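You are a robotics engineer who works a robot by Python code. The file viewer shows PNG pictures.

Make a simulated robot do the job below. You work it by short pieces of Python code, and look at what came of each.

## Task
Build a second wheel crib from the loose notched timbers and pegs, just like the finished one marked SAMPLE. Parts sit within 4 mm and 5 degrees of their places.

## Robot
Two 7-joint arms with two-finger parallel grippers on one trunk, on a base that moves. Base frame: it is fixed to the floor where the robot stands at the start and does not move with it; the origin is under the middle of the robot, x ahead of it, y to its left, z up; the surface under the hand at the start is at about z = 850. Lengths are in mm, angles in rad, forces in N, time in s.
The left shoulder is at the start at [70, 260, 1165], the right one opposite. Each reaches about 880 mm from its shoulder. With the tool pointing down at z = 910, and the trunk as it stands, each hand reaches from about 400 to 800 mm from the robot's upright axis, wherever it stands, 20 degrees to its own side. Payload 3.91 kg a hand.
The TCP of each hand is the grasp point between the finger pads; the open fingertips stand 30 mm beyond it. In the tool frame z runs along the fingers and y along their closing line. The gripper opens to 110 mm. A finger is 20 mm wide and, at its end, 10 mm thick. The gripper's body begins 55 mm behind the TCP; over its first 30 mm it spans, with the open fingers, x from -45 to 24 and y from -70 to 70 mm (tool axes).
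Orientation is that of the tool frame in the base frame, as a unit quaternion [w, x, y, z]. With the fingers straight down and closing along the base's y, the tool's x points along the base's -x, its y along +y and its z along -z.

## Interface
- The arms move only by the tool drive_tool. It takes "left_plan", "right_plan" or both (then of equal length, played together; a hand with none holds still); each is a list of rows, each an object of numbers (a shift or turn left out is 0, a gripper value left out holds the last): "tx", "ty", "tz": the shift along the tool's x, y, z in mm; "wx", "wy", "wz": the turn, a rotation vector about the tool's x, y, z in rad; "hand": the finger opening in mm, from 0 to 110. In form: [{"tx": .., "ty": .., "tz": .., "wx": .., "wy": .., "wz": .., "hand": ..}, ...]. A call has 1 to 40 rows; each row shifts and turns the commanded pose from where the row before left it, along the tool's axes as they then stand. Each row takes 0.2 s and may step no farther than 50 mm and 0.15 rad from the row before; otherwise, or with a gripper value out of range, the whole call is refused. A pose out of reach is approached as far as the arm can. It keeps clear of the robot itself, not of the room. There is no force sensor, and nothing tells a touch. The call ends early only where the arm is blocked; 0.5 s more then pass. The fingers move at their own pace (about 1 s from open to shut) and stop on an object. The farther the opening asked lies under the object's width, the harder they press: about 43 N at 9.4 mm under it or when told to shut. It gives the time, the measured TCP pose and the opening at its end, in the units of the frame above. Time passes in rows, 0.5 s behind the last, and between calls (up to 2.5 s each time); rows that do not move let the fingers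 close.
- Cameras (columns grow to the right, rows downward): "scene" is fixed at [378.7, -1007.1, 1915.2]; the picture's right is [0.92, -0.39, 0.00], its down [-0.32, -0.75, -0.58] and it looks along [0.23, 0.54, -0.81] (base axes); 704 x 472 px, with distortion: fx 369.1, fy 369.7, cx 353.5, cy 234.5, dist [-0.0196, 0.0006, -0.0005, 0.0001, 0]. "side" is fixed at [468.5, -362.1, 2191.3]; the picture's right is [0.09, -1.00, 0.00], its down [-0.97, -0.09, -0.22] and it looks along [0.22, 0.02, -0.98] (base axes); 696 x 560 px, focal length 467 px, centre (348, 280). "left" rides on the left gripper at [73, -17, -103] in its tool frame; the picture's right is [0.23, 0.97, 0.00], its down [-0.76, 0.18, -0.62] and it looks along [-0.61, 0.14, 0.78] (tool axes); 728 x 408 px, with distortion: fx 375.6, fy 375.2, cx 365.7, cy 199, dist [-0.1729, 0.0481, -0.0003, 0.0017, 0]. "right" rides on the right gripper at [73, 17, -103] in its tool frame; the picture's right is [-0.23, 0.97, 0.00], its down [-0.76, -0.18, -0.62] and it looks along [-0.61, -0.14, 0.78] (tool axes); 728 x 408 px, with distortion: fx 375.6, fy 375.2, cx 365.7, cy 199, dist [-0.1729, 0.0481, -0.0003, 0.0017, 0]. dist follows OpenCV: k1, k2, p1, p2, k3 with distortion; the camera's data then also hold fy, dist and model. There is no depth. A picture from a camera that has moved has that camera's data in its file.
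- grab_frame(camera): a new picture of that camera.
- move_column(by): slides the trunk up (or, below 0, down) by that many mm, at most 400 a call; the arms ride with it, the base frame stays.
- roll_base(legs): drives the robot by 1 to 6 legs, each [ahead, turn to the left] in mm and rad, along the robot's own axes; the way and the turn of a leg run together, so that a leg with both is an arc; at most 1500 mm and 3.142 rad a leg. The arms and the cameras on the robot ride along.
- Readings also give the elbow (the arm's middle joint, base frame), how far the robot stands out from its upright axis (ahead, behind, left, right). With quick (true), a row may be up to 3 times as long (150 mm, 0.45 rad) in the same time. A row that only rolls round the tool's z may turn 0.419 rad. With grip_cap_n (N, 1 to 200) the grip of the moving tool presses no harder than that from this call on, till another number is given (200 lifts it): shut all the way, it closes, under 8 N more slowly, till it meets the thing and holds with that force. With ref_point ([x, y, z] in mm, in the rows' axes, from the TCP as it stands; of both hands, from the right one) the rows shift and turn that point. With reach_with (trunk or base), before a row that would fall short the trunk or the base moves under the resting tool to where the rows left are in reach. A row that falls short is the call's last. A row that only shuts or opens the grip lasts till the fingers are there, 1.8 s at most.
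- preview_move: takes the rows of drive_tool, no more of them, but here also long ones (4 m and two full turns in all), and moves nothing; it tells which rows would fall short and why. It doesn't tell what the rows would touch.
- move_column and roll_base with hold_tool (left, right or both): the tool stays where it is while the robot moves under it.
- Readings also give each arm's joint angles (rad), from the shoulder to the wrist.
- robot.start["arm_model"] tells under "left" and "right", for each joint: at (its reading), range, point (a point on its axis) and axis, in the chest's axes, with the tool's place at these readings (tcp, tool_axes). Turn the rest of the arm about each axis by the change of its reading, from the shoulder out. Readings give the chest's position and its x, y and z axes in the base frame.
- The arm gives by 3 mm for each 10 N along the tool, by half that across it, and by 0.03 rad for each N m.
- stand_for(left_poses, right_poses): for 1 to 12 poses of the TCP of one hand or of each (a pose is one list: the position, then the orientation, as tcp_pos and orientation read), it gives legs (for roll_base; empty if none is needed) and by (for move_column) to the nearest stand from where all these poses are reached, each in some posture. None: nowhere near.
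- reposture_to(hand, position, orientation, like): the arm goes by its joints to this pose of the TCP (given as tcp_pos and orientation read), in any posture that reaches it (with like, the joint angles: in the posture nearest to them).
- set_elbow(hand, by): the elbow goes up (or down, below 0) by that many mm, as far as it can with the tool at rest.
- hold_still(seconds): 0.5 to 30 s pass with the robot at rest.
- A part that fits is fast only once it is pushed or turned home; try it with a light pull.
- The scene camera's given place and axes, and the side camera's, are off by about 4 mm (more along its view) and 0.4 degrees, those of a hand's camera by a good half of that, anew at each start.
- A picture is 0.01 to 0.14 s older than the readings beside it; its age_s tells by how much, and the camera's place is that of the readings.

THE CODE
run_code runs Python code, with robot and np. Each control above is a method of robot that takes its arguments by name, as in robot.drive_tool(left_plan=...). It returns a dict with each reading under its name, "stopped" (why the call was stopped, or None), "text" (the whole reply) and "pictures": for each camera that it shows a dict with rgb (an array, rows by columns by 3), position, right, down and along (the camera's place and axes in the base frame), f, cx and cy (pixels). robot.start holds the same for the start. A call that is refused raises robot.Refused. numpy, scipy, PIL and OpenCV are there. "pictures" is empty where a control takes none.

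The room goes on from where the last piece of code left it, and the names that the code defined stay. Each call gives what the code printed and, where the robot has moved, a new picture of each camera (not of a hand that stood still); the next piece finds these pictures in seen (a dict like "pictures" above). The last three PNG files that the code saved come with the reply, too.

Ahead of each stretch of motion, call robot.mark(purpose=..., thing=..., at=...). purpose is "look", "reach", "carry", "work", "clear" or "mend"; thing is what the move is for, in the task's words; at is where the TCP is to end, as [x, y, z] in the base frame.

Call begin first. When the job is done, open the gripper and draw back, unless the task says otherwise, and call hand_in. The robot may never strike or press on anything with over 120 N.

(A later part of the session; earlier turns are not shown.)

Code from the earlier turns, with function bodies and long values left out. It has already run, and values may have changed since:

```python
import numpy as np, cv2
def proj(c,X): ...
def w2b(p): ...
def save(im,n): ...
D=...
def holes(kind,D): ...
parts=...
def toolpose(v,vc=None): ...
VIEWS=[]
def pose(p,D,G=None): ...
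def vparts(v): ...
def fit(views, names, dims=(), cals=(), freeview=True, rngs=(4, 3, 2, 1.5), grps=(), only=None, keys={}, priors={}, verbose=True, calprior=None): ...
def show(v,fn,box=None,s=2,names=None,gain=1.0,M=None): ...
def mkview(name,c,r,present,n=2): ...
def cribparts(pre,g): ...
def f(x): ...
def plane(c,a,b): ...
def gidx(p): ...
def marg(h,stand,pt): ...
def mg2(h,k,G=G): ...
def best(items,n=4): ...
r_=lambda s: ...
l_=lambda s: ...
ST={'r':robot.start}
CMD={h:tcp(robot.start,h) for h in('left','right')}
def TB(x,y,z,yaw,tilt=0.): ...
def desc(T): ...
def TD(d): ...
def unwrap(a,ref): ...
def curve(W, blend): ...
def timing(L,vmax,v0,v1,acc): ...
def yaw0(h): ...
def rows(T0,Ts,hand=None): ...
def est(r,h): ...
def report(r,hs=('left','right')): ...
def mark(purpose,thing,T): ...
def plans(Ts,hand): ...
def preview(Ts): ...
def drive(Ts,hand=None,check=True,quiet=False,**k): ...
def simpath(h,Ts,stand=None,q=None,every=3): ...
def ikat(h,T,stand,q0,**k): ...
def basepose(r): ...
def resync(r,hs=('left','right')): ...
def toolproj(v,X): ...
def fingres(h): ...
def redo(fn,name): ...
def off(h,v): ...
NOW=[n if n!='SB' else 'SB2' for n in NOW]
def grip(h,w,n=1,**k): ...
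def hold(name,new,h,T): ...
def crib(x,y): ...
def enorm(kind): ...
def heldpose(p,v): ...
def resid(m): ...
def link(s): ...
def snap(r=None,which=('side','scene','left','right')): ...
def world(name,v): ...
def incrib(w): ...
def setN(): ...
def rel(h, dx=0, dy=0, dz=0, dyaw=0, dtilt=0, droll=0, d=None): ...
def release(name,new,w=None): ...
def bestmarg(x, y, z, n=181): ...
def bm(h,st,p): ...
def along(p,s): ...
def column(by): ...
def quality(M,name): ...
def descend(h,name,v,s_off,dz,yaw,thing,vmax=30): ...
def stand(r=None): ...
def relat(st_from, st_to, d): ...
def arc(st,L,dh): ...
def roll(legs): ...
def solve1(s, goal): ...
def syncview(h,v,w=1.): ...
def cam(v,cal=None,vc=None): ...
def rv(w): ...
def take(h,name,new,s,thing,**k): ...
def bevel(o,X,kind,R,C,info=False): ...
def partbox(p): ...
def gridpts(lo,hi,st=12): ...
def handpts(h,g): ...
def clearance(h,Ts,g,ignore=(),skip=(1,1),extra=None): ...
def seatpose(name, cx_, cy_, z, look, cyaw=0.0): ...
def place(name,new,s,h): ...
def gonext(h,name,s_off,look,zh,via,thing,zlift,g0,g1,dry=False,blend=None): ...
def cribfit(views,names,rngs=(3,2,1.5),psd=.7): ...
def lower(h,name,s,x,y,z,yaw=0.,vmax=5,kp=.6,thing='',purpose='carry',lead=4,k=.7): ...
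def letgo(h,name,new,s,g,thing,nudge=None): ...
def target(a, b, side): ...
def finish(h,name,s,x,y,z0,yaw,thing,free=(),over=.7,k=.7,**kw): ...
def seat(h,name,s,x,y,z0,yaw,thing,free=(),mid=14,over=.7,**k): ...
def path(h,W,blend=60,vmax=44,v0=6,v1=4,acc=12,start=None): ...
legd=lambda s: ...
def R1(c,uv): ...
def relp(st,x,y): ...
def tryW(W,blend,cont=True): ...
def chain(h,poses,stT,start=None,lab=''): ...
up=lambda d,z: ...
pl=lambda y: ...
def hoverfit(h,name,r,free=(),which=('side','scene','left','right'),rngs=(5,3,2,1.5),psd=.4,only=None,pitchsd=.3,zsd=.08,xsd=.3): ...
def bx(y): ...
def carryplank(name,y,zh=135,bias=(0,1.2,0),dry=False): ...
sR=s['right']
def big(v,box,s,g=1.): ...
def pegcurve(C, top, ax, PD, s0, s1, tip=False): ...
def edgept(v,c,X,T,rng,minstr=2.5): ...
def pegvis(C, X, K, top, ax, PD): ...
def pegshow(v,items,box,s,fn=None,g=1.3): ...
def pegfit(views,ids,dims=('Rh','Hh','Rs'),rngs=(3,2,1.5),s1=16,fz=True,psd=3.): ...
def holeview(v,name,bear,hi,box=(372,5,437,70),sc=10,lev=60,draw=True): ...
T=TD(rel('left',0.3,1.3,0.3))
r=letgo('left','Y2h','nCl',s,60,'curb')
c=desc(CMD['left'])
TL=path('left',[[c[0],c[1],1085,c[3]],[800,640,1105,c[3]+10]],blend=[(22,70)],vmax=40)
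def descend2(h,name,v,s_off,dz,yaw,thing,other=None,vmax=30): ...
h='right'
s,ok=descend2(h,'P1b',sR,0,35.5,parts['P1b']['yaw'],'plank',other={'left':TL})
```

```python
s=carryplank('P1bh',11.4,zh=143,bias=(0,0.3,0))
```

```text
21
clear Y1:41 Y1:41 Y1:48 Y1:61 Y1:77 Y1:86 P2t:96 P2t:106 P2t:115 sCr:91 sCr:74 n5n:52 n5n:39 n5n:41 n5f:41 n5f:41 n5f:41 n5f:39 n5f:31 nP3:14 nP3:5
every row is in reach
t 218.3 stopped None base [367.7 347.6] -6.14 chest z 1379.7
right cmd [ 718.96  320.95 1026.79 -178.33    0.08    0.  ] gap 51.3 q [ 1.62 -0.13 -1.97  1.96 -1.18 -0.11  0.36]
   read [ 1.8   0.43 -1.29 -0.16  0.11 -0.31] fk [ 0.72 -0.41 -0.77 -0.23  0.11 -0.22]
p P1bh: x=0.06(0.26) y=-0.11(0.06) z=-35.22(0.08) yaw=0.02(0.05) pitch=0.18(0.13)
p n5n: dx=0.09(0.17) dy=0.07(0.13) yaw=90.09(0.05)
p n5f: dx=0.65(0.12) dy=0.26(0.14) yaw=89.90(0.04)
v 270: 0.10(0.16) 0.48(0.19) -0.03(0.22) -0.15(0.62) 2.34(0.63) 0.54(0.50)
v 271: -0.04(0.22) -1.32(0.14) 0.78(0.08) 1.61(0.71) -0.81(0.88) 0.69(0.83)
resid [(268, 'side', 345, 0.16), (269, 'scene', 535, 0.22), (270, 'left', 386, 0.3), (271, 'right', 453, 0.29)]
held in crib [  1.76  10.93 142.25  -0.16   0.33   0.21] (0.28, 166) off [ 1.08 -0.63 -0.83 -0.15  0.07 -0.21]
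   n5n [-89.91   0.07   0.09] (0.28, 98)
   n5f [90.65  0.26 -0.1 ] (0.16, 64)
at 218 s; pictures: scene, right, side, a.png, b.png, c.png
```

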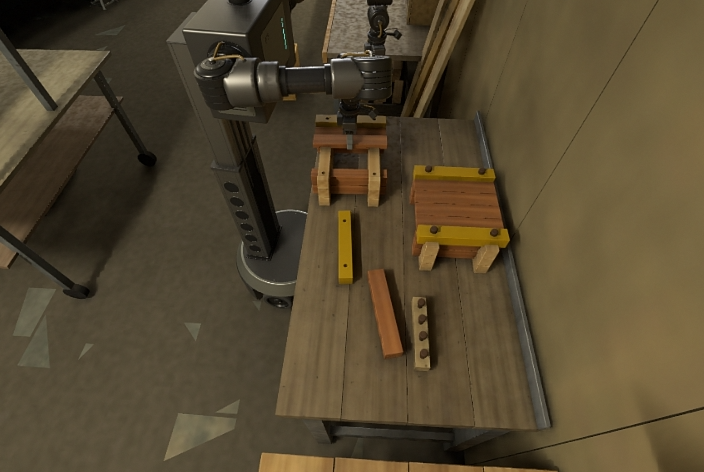

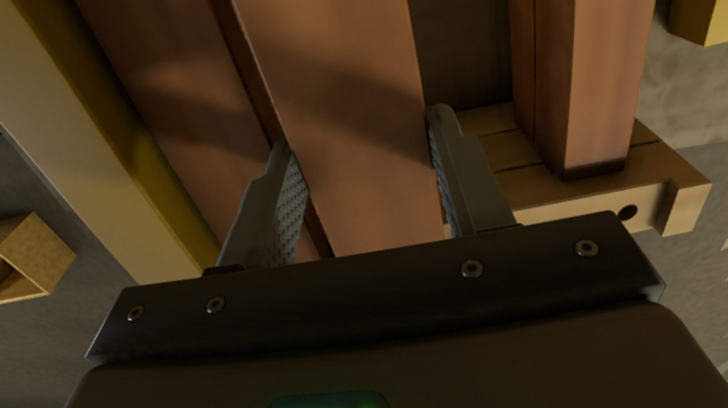

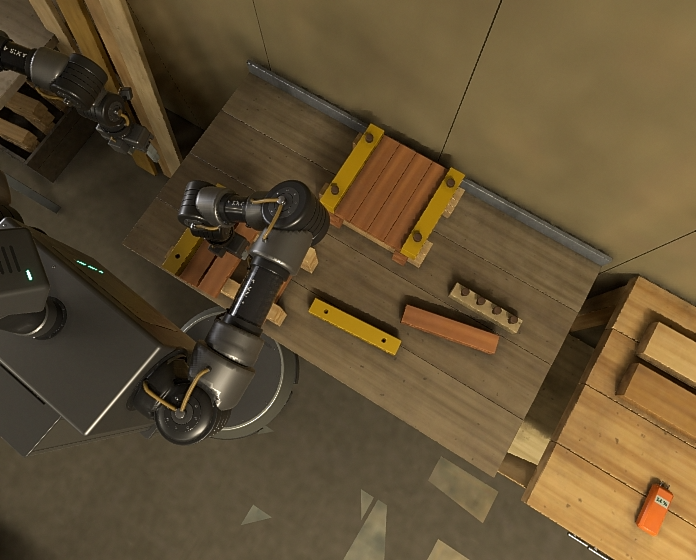

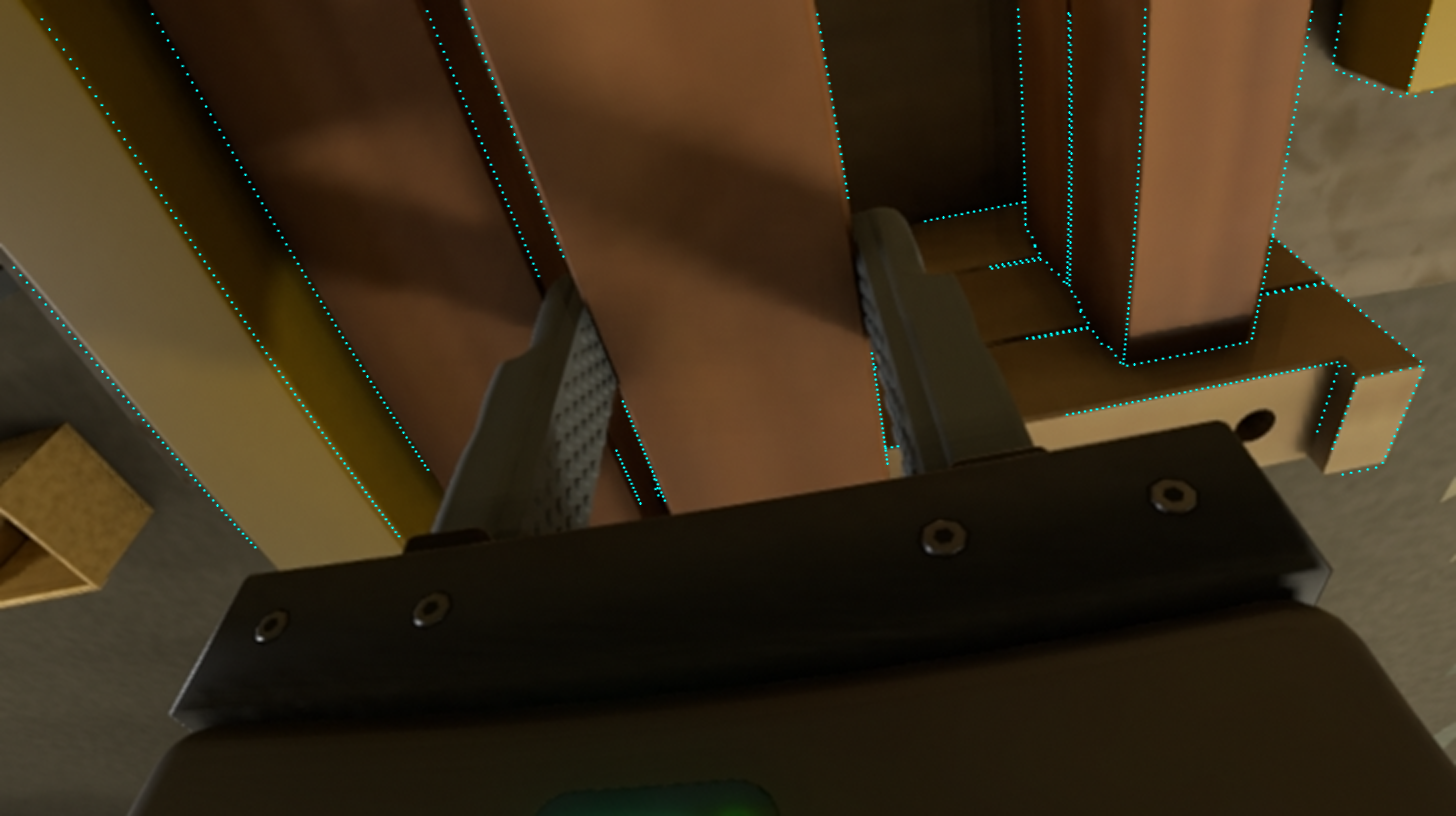

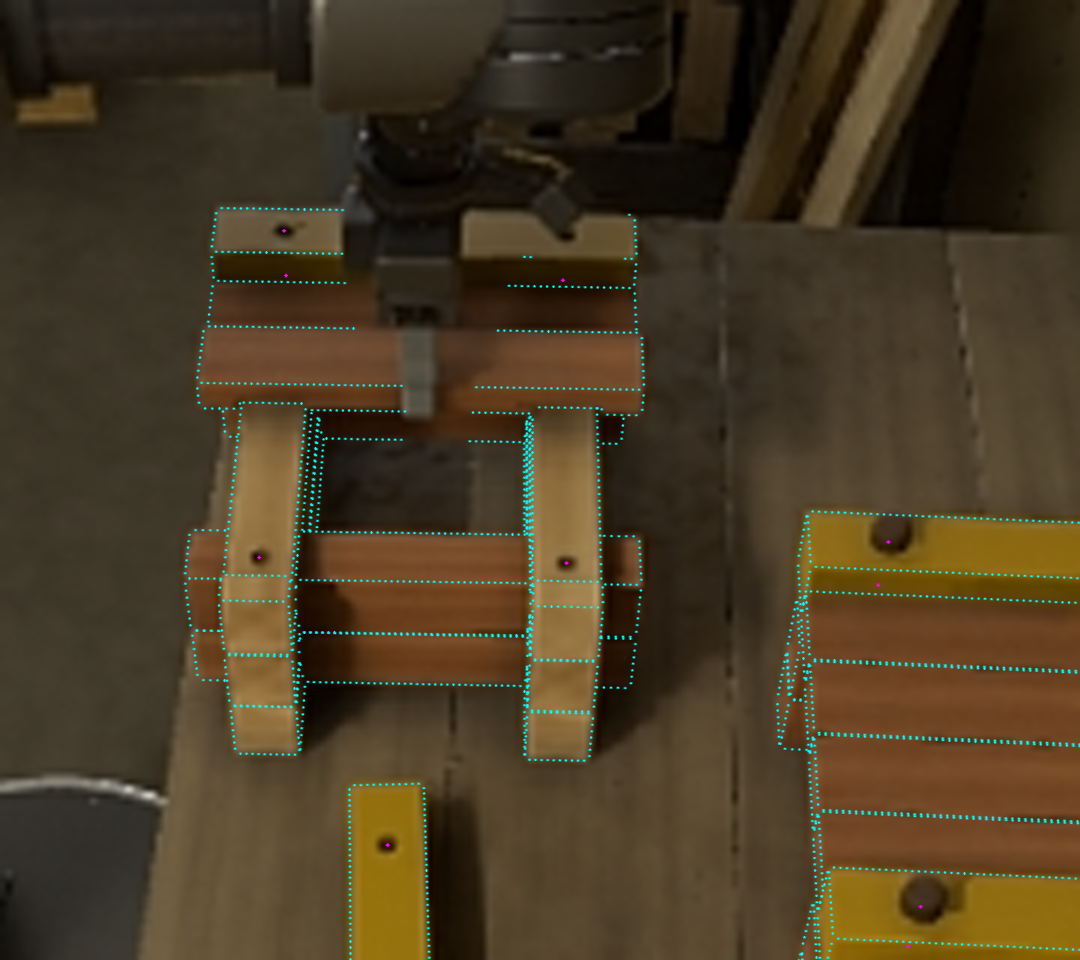

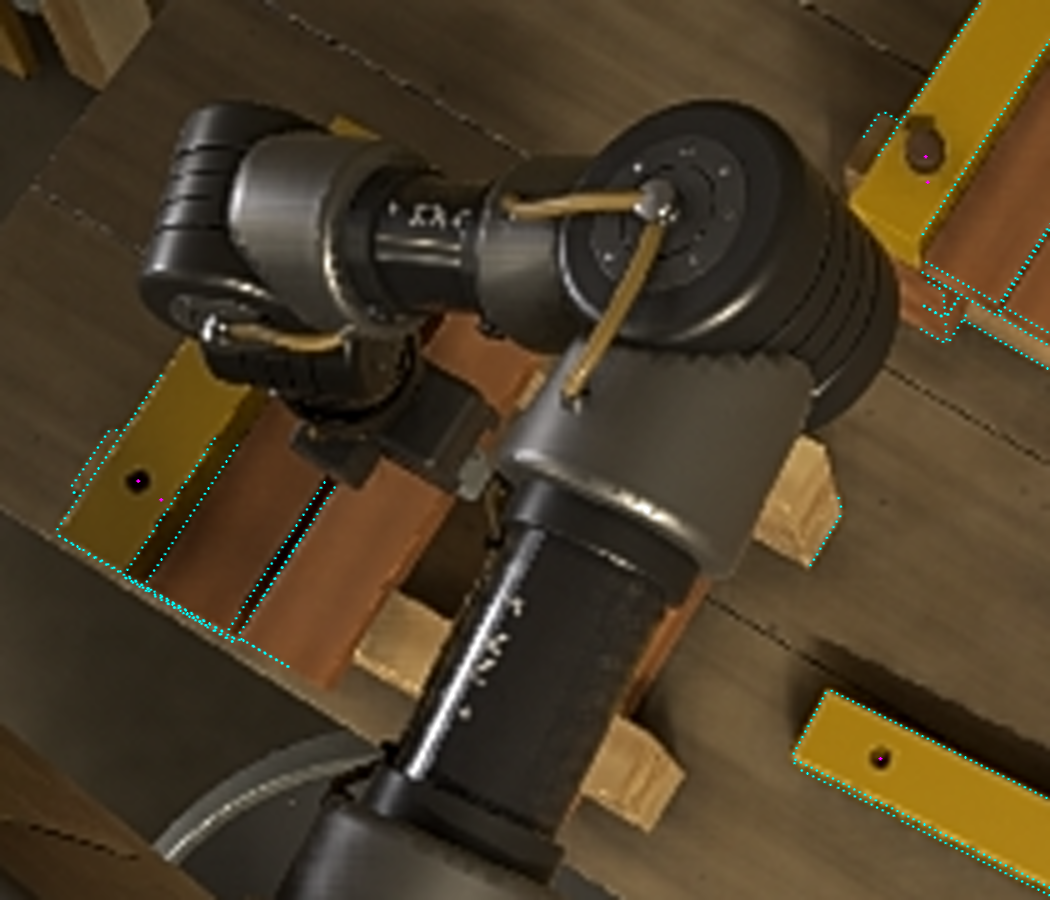

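```python
x,yw=bx(11.4);print(x,yw)
s,ok=finish(h,'P1bh',s,x,11.5,124,yw,'plank',free=['n5n','n5f','nP3'],k=.7)
show(s['right'],'a.png');show(s['scene'],'b.png',box=(280,80,460,240),s=6)
```

```text
0.37140795306410723 -0.0011961862942513335
t 219.8 stopped None base [367.7 347.6] -6.14 chest z 1379.7
right cmd [ 717.92  321.32 1007.85 -178.17   -0.02    0.  ] gap 51.3 q [ 1.58 -0.14 -2.    1.93 -1.17 -0.14  0.34]
   read [ 1.49 -1.04  0.65 -0.32  0.07 -0.22] fk [ 0.35 -0.42 -0.23 -0.26  0.12 -0.19]
p P1bh: x=0.19(0.22) y=-0.06(0.06) z=-35.23(0.08) yaw=0.03(0.04) pitch=0.14(0.17)
p n5n: dx=0.28(0.19) dy=-0.05(0.13) yaw=90.13(0.06)
p n5f: dx=0.68(0.12) dy=0.29(0.14) yaw=89.88(0.04)
p nP3: dx=0.79(0.13) dy=-3.33(0.12) yaw=0.10(0.06)
v 274: 0.23(0.16) 0.48(0.19) 0.02(0.22) -0.01(0.63) 2.43(0.64) 1.29(0.54)
v 275: -0.22(0.20) -1.22(0.14) -0.04(0.07) 0.71(0.75) -0.29(0.85) 0.03(0.84)
resid [(272, 'side', 355, 0.16), (273, 'scene', 505, 0.22), (274, 'left', 376, 0.24), (275, 'right', 465, 0.35)]
held in crib [  0.51  10.54 123.82  -0.17   0.24   0.24] (0.32, 144) off [ 1.06 -1.36 -0.3  -0.32  0.13 -0.24]
   n5n [-89.72  -0.05   0.13] (0.24, 68)
   n5f [90.68  0.29 -0.12] (0.11, 60)
   nP3 [ 0.79 76.55  0.1 ] (0.33, 165)
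seated True
at 220 s; pictures: scene, right, side, a.png, b.png
```

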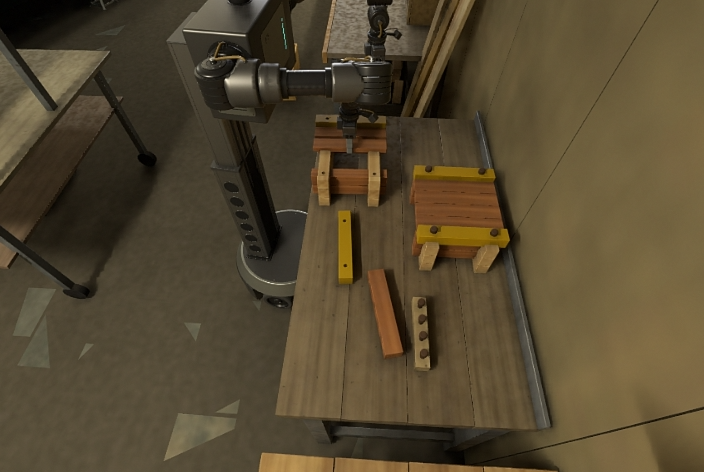

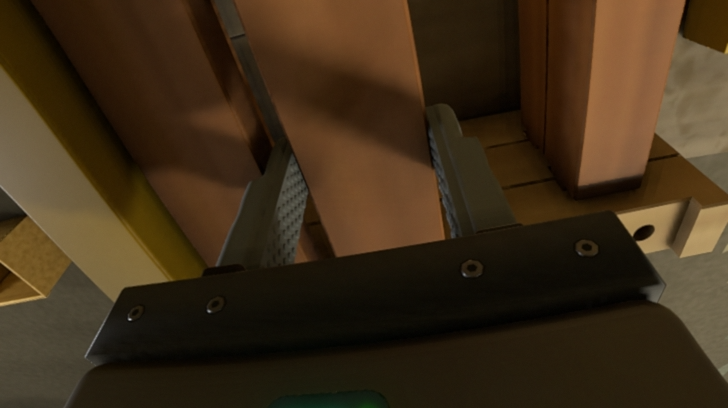

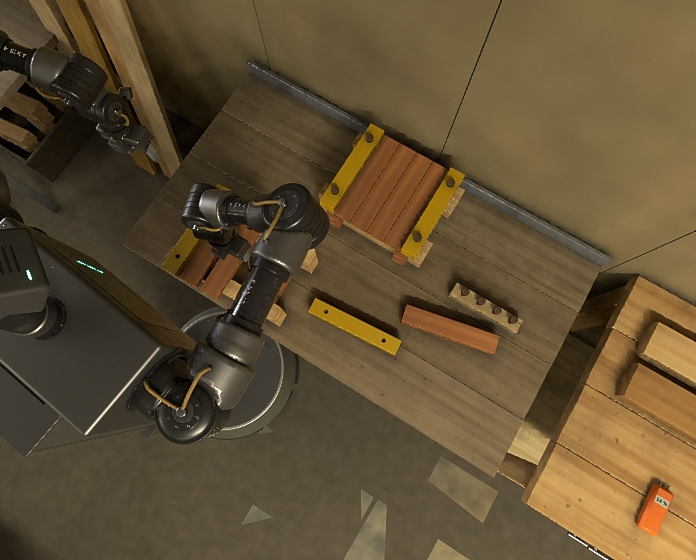

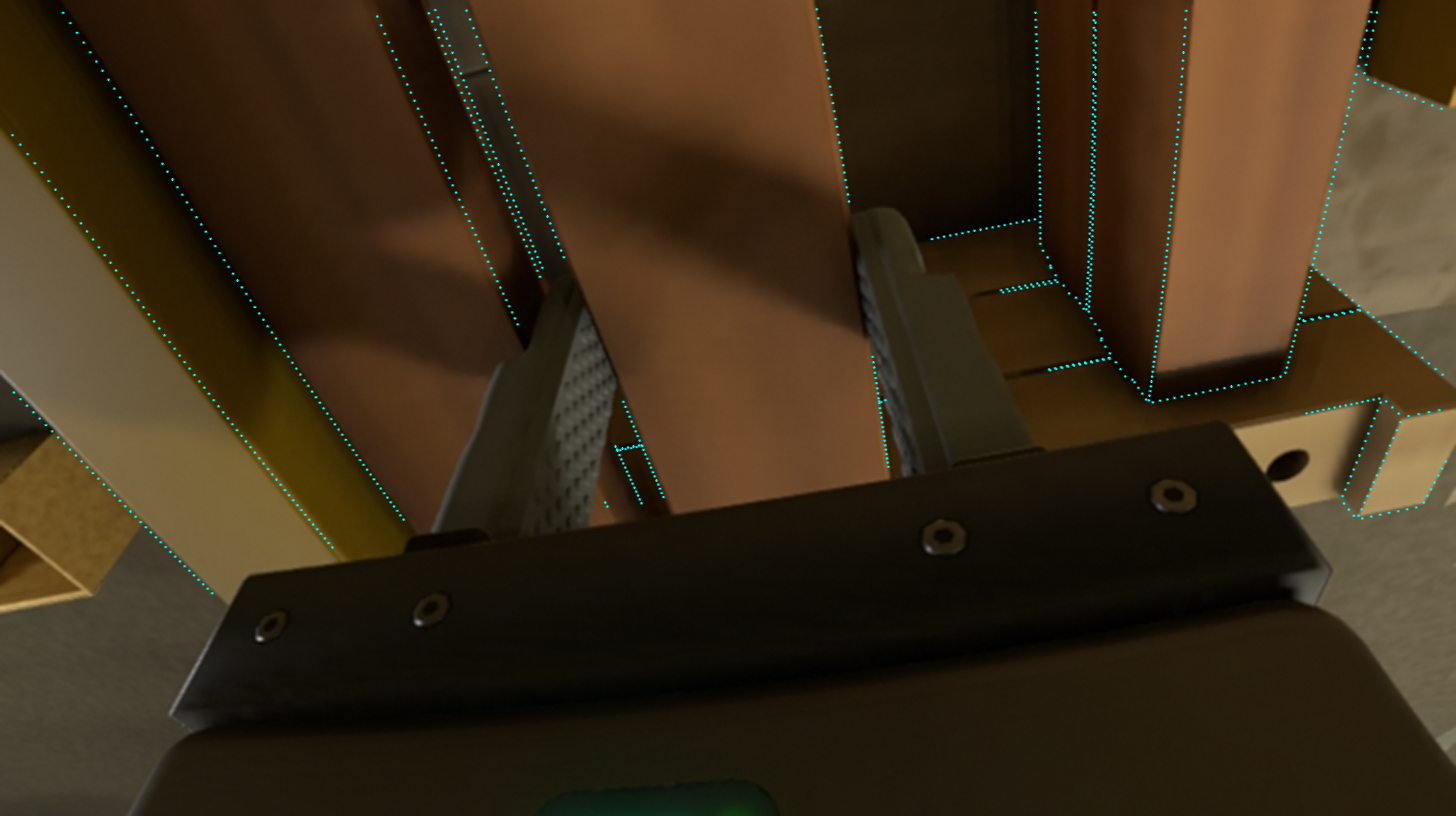

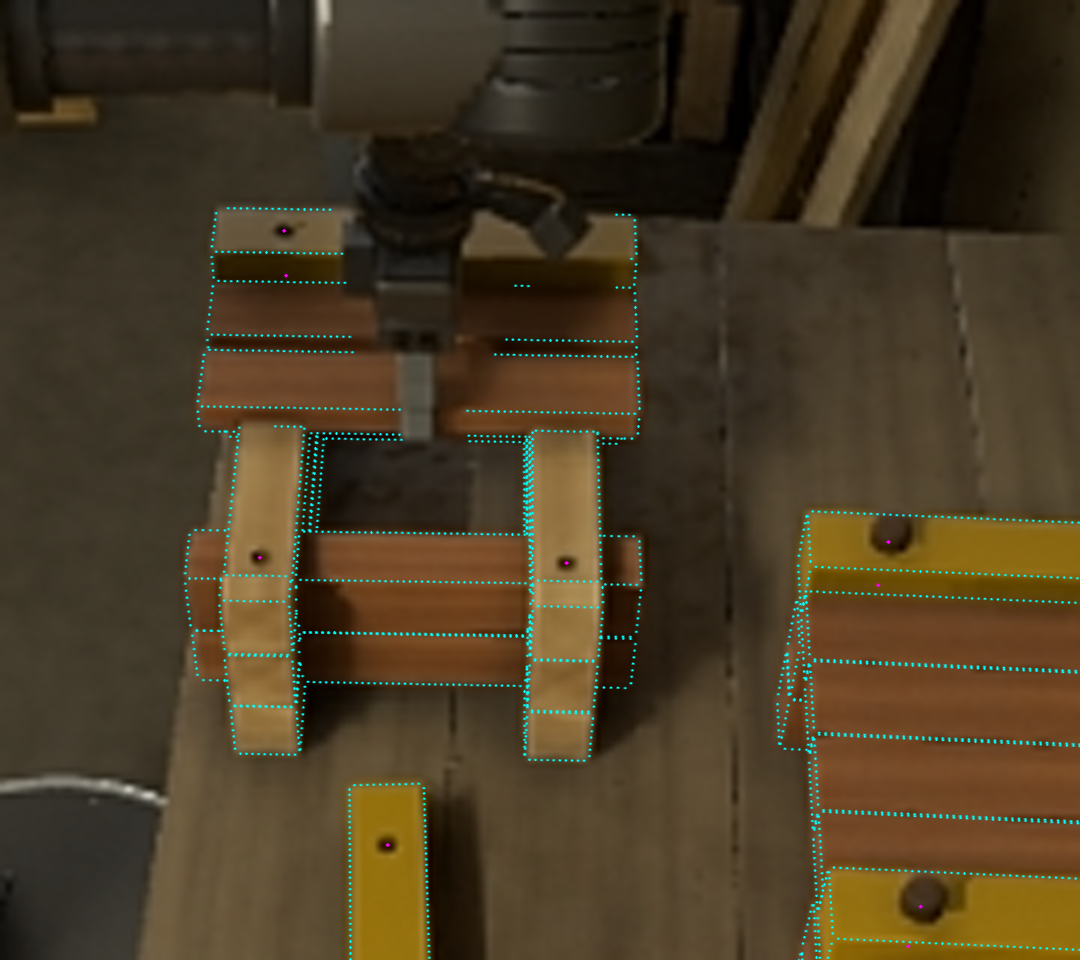

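```python
def toplank(name,zh,g0=56.):
    c=desc(CMD[h]);p=parts[name];yw=unwrap(p['yaw'],c[3]-80)
    Ts=path(h,[[c[0],c[1],1062,c[3]],[785,-20,1062,c[3]+.45*(yw-c[3])],[p['x'],p['y'],zh,yw]],blend=[(25,60),140],vmax=45)
    clearance(h,Ts,g0);mark('reach','plank',Ts[-1]);r=drive({h:Ts},hand={h:{4:72}})
    s=snap(r);M=fit([s[h],s['side'],s['scene']],[name],rngs=(5,3,2,1.5),priors={(name,'yaw'):(p['yaw'],.2)},only=[n for n in NOW if n[0]!='n' and n not in('SA','SBp')]);print('off',off(h,s[h]),quality(M,name));return s
r=letgo(h,'P1bh','nP2',s,56.5,'plank')
s=toplank('P2t',1003)
cribfit([s['side'],s['scene'],s['left']],['nCl','nP3','nP2','n5n','n5f'],psd=.4)
show(s['right'],'a.png');show(s['side'],'c.png',box=(150,160,360,340),s=5)
```

```text
t 220.7 stopped None base [367.7 347.6] -6.14 chest z 1379.7
right cmd [ 717.92  321.32 1007.85 -178.17   -0.02    0.  ] gap 56.7 q [ 1.58 -0.14 -2.    1.93 -1.17 -0.14  0.34]
   read [ 1.   -0.72  0.25 -0.32  0.07 -0.22] fk [-0.   -0.8  -0.66 -0.32  0.13 -0.32]
clear nP2:0 nP2:20 nP2:37 nP2:39 n5f:57 n5f:52 n5f:48 n5f:56 n5f:84 n5f:122 sCr:121 sCr:103 sCr:89 sCr:92 sCr:92 K:82 K:75 K:72
t 224.7 stopped None base [367.7 347.6] -6.14 chest z 1381.4
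right cmd [ 854.8  -281.49 1003.    102.01    0.      0.  ] gap 72.6 q [ 1.57  0.86 -2.15  0.99 -1.08  0.3  -0.12]
   read [ 0.96 -1.29  1.9   0.1  -0.07 -0.09] fk [-0.39 -1.83  2.28  0.12 -0.14 -0.1 ]
p P2t: x=855.40(0.19) y=-281.37(0.33) yaw=101.99(0.11)
v 279: -0.49(0.17) -0.52(0.21) 0.37(0.25) -0.52(1.01) 1.73(0.69) 0.46(0.50)
resid [(279, 'right', 347, 0.4), (276, 'side', 266, 0.14), (277, 'scene', 321, 0.22)]
off [ 0.15 -2.38  1.6   0.09 -0.02 -0.19] (0.43, 160)
   nCl [  0.29 127.65 124.     0.  ] (0.22, 177)
   nP3 [  0.66  76.45 124.     0.17] (0.21, 97)
   nP2 [  0.2   10.72 124.    -0.12] (0.4, 89)
   n5n [-89.8   -0.09  92.     0.09] (0.14, 27)
   n5f [90.41  0.15 92.   -0.13] (0.1, 85)
at 225 s; pictures: scene, right, side, a.png, c.png
```

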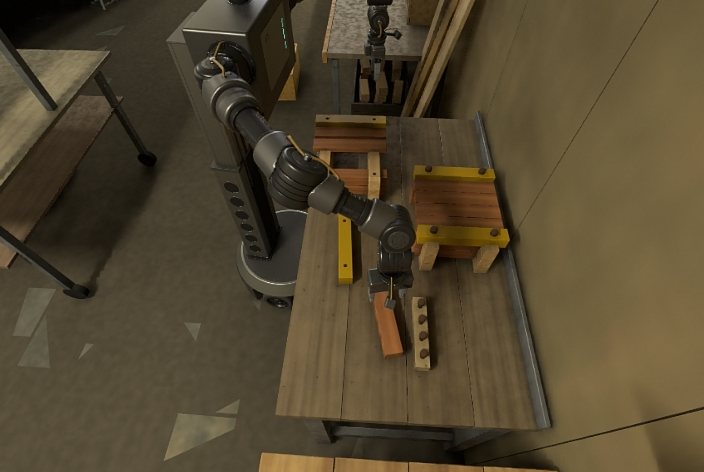

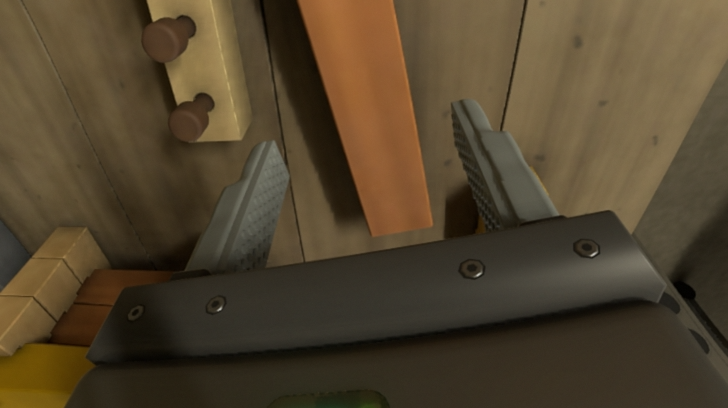

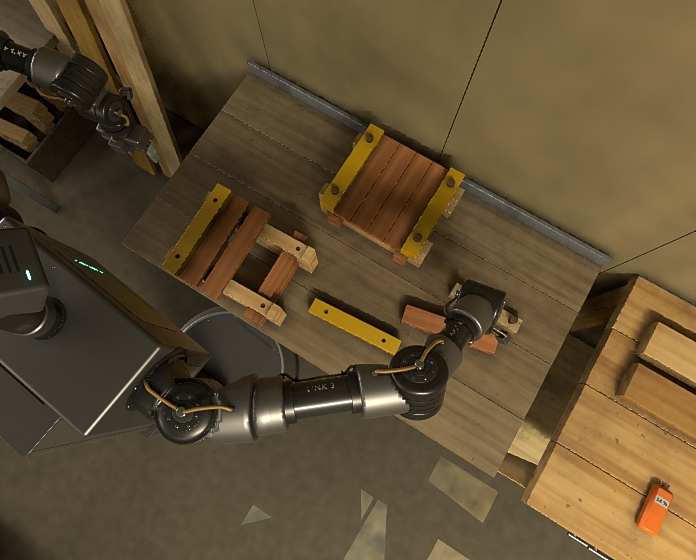

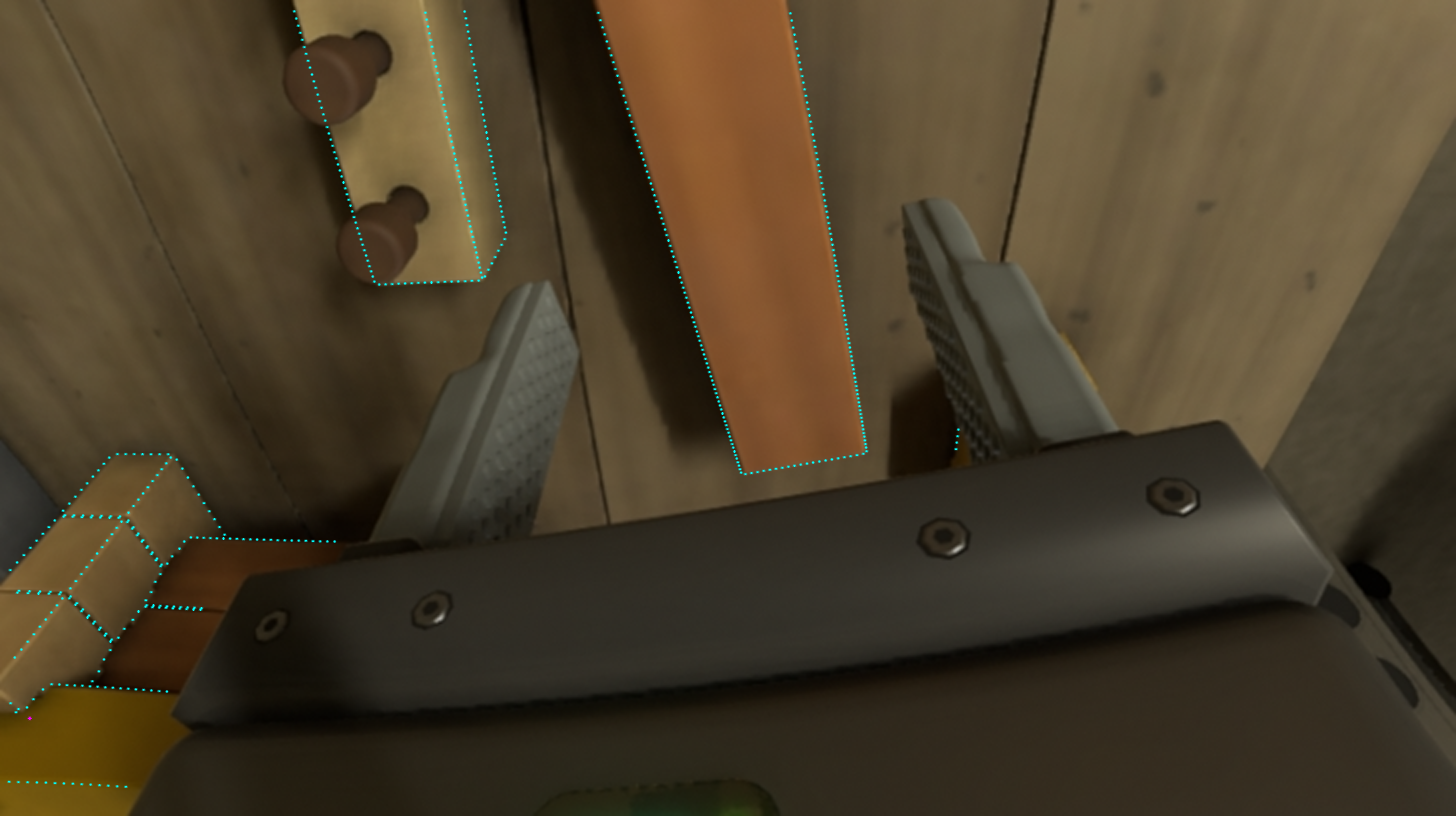

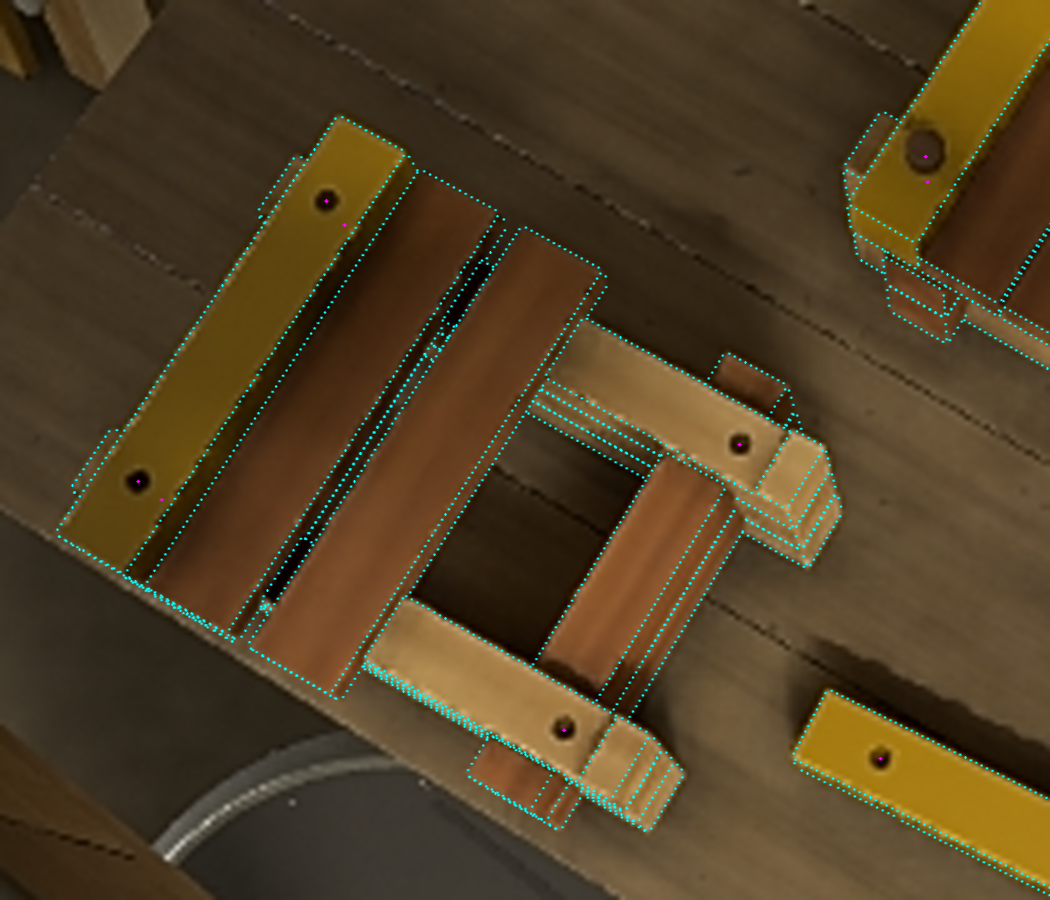

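```python
s,ok=descend2(h,'P2t',s[h],0,35.5,parts['P2t']['yaw'],'plank')
if ok: s2=take(h,'P2t','P2th',s,'plank');show(s2[h],'a.png');carryplank('P2th',-54.0,zh=143,bias=(-.5,.8,0),dry=True)
else: show(s[h],'a.png')
```

```text
t 226.4 stopped None base [367.7 347.6] -6.14 chest z 1381.4
right cmd [ 855.28 -279.22  902.56  101.9     0.01    0.14] gap 72.6 q [ 1.32  0.74 -2.13  0.74 -0.9   0.37 -0.13]
   read [-2.3  -1.24  0.44 -0.28 -0.15 -0.32] fk [-2.17 -1.    1.97 -0.28 -0.11 -0.08]
p P2t: x=855.69(0.19) y=-281.27(0.39) yaw=101.82(0.13)
v 280: 0.00(0.22) -0.60(0.21) 0.48(0.23) -0.51(1.15) 2.15(0.64) -0.14(0.59)
resid [(280, 'right', 304, 0.44), (281, 'side', 509, 0.18), (282, 'scene', 457, 0.23)]
moved 0.29 0.09 along 0.62 lateral 2.6 dz -0.14 dyaw -0.2 quality (0.61, 126) off [-2.26 -1.97  1.3  -0.28 -0.01 -0.36]
at 226 s; pictures: scene, right, side, a.png
```

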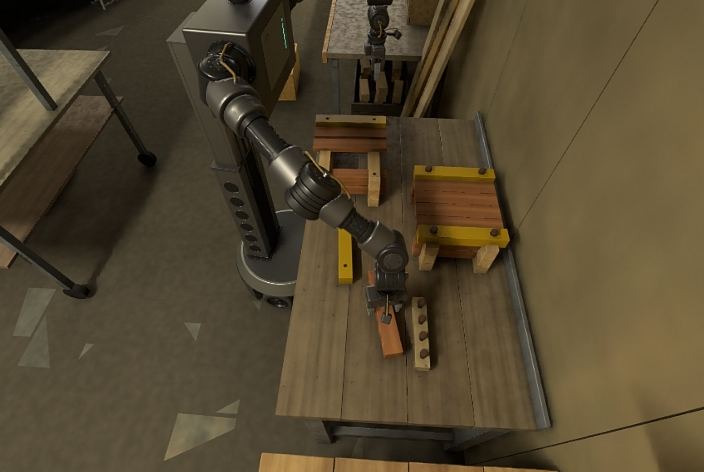

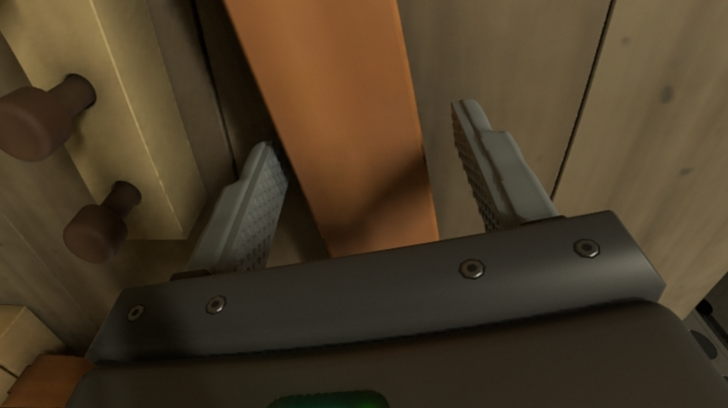

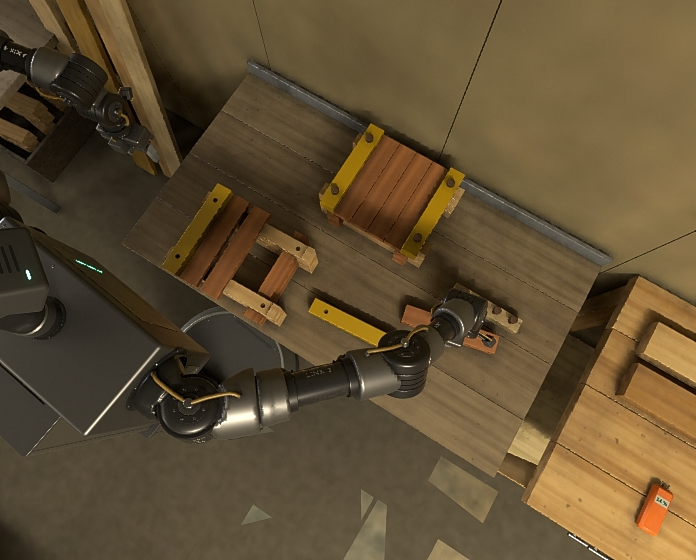

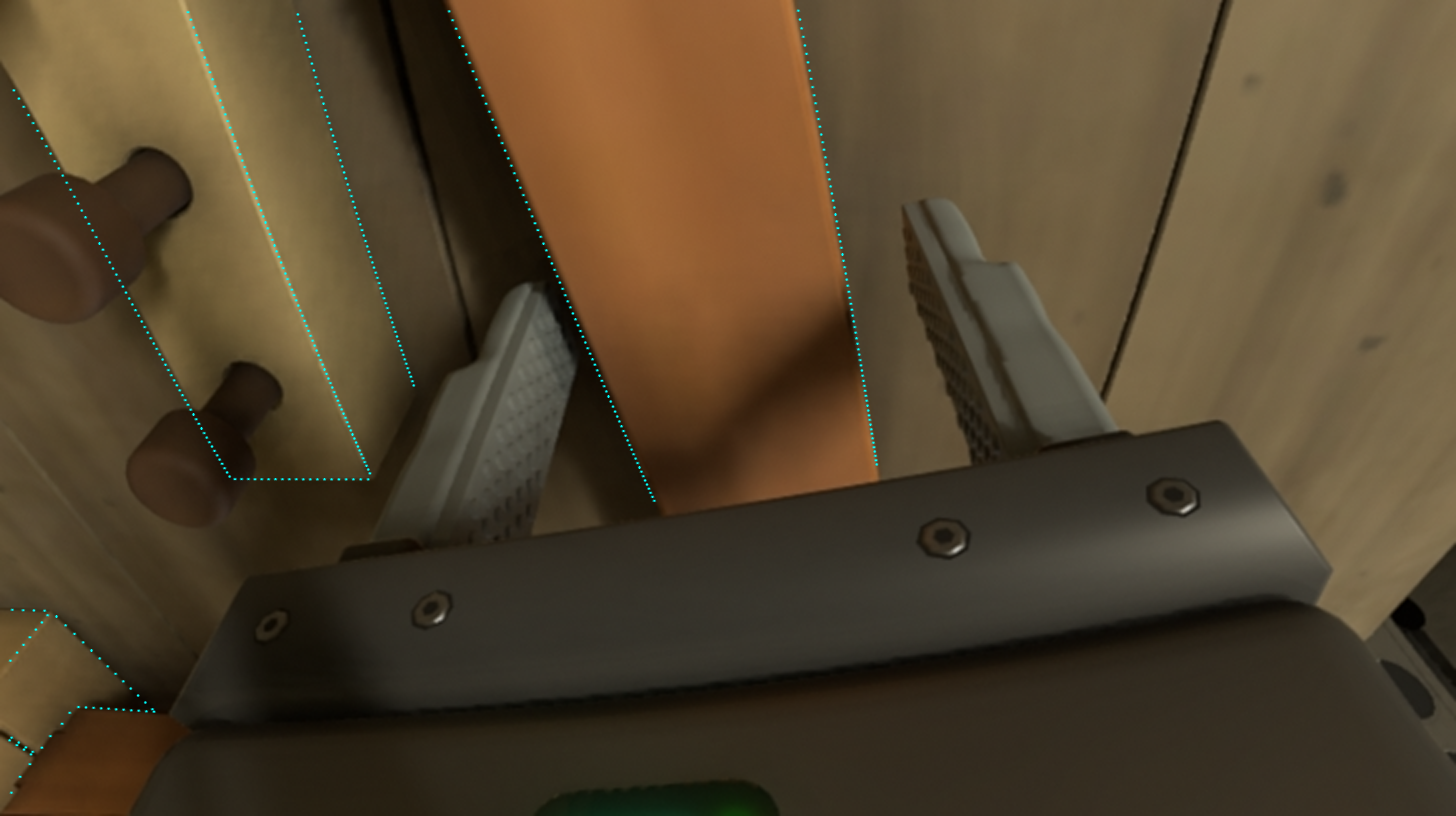

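```python
s2=take(h,'P2t','P2th',s,'plank')
if abs(ST['r']['right_finger_gap']-51.5)<1: s=carryplank('P2th',-54.0,zh=143,bias=(-.7,.8,0))
```

```text
t 227.6 stopped None base [367.7 347.6] -6.14 chest z 1381.4
right cmd [ 855.28 -279.22  902.56  101.9     0.01    0.14] gap 51.8 q [ 1.31  0.74 -2.13  0.74 -0.9   0.37 -0.13]
   read [-2.08 -1.02  0.24 -0.28 -0.08 -0.23] fk [-2.71 -1.    1.4  -0.3  -0.15 -0.13]
held {'kind': 'plank', 'hand': 'right', 'x': -0.6162540768413983, 'y': 0.0, 'z': -35.352936018741445, 'yaw': 0.0, 'pitch': 0.0020183761792721445, 'roll': 0.0} was y -2.75 yaw 0.2
p P2th: x=-0.62(0.30) y=0.05(0.07) yaw=0.02(0.07) z=-35.46(0.17)
v 283: 0.02(0.27) -0.78(0.20) 0.44(0.28) 0.95(1.15) 2.81(0.69) 0.01(0.56)
resid [(283, 'right', 276, 0.25)]
(0.38, 78)
18
clear P2b:9 P2b:32 K:34 K:47 K:58 K:68 sCr:86 sCr:49 sCr:29 sCr:43 n5n:43 n5n:40 n5n:41 n5n:41 n5n:39 n5n:31 nP2:14 nP2:4
every row is in reach
t 231.6 stopped None base [367.7 347.6] -6.14 chest z 1372.7
right cmd [ 719.33  256.19 1026.96 -178.33   -0.     -0.  ] gap 51.8 q [ 1.61  0.05 -1.96  2.1  -1.22 -0.15  0.31]
   read [ 1.5  -0.19  0.14 -0.16 -0.13  0.09] fk [ 1.61 -1.59 -0.95 -0.14 -0.23 -0.06]
p P2th: x=-0.50(0.26) y=-0.08(0.06) z=-35.39(0.08) yaw=0.02(0.05) pitch=0.45(0.15)
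p n5n: dx=-0.02(0.20) dy=0.20(0.14) yaw=90.05(0.06)
p n5f: dx=0.35(0.12) dy=0.16(0.14) yaw=89.86(0.04)
v 286: 1.09(0.19) 0.18(0.19) 0.31(0.22) -0.14(0.65) 1.62(0.70) 0.91(0.65)
v 287: 0.09(0.15) -1.25(0.10) -0.27(0.08) 0.51(0.65) 0.50(1.00) 0.29(0.67)
resid [(284, 'side', 354, 0.19), (285, 'scene', 509, 0.25), (286, 'left', 390, 0.26), (287, 'right', 429, 0.36)]
held in crib [  1.6  -54.49 143.24  -0.19   0.3   -0.05] (0.44, 131) off [ 1.97 -1.4   0.17 -0.18 -0.14  0.05]
   n5n [-90.02   0.2    0.05] (0.36, 38)
   n5f [90.35  0.16 -0.14] (0.11, 60)
at 232 s; pictures: scene, right, side, a.png, b.png, c.png
```

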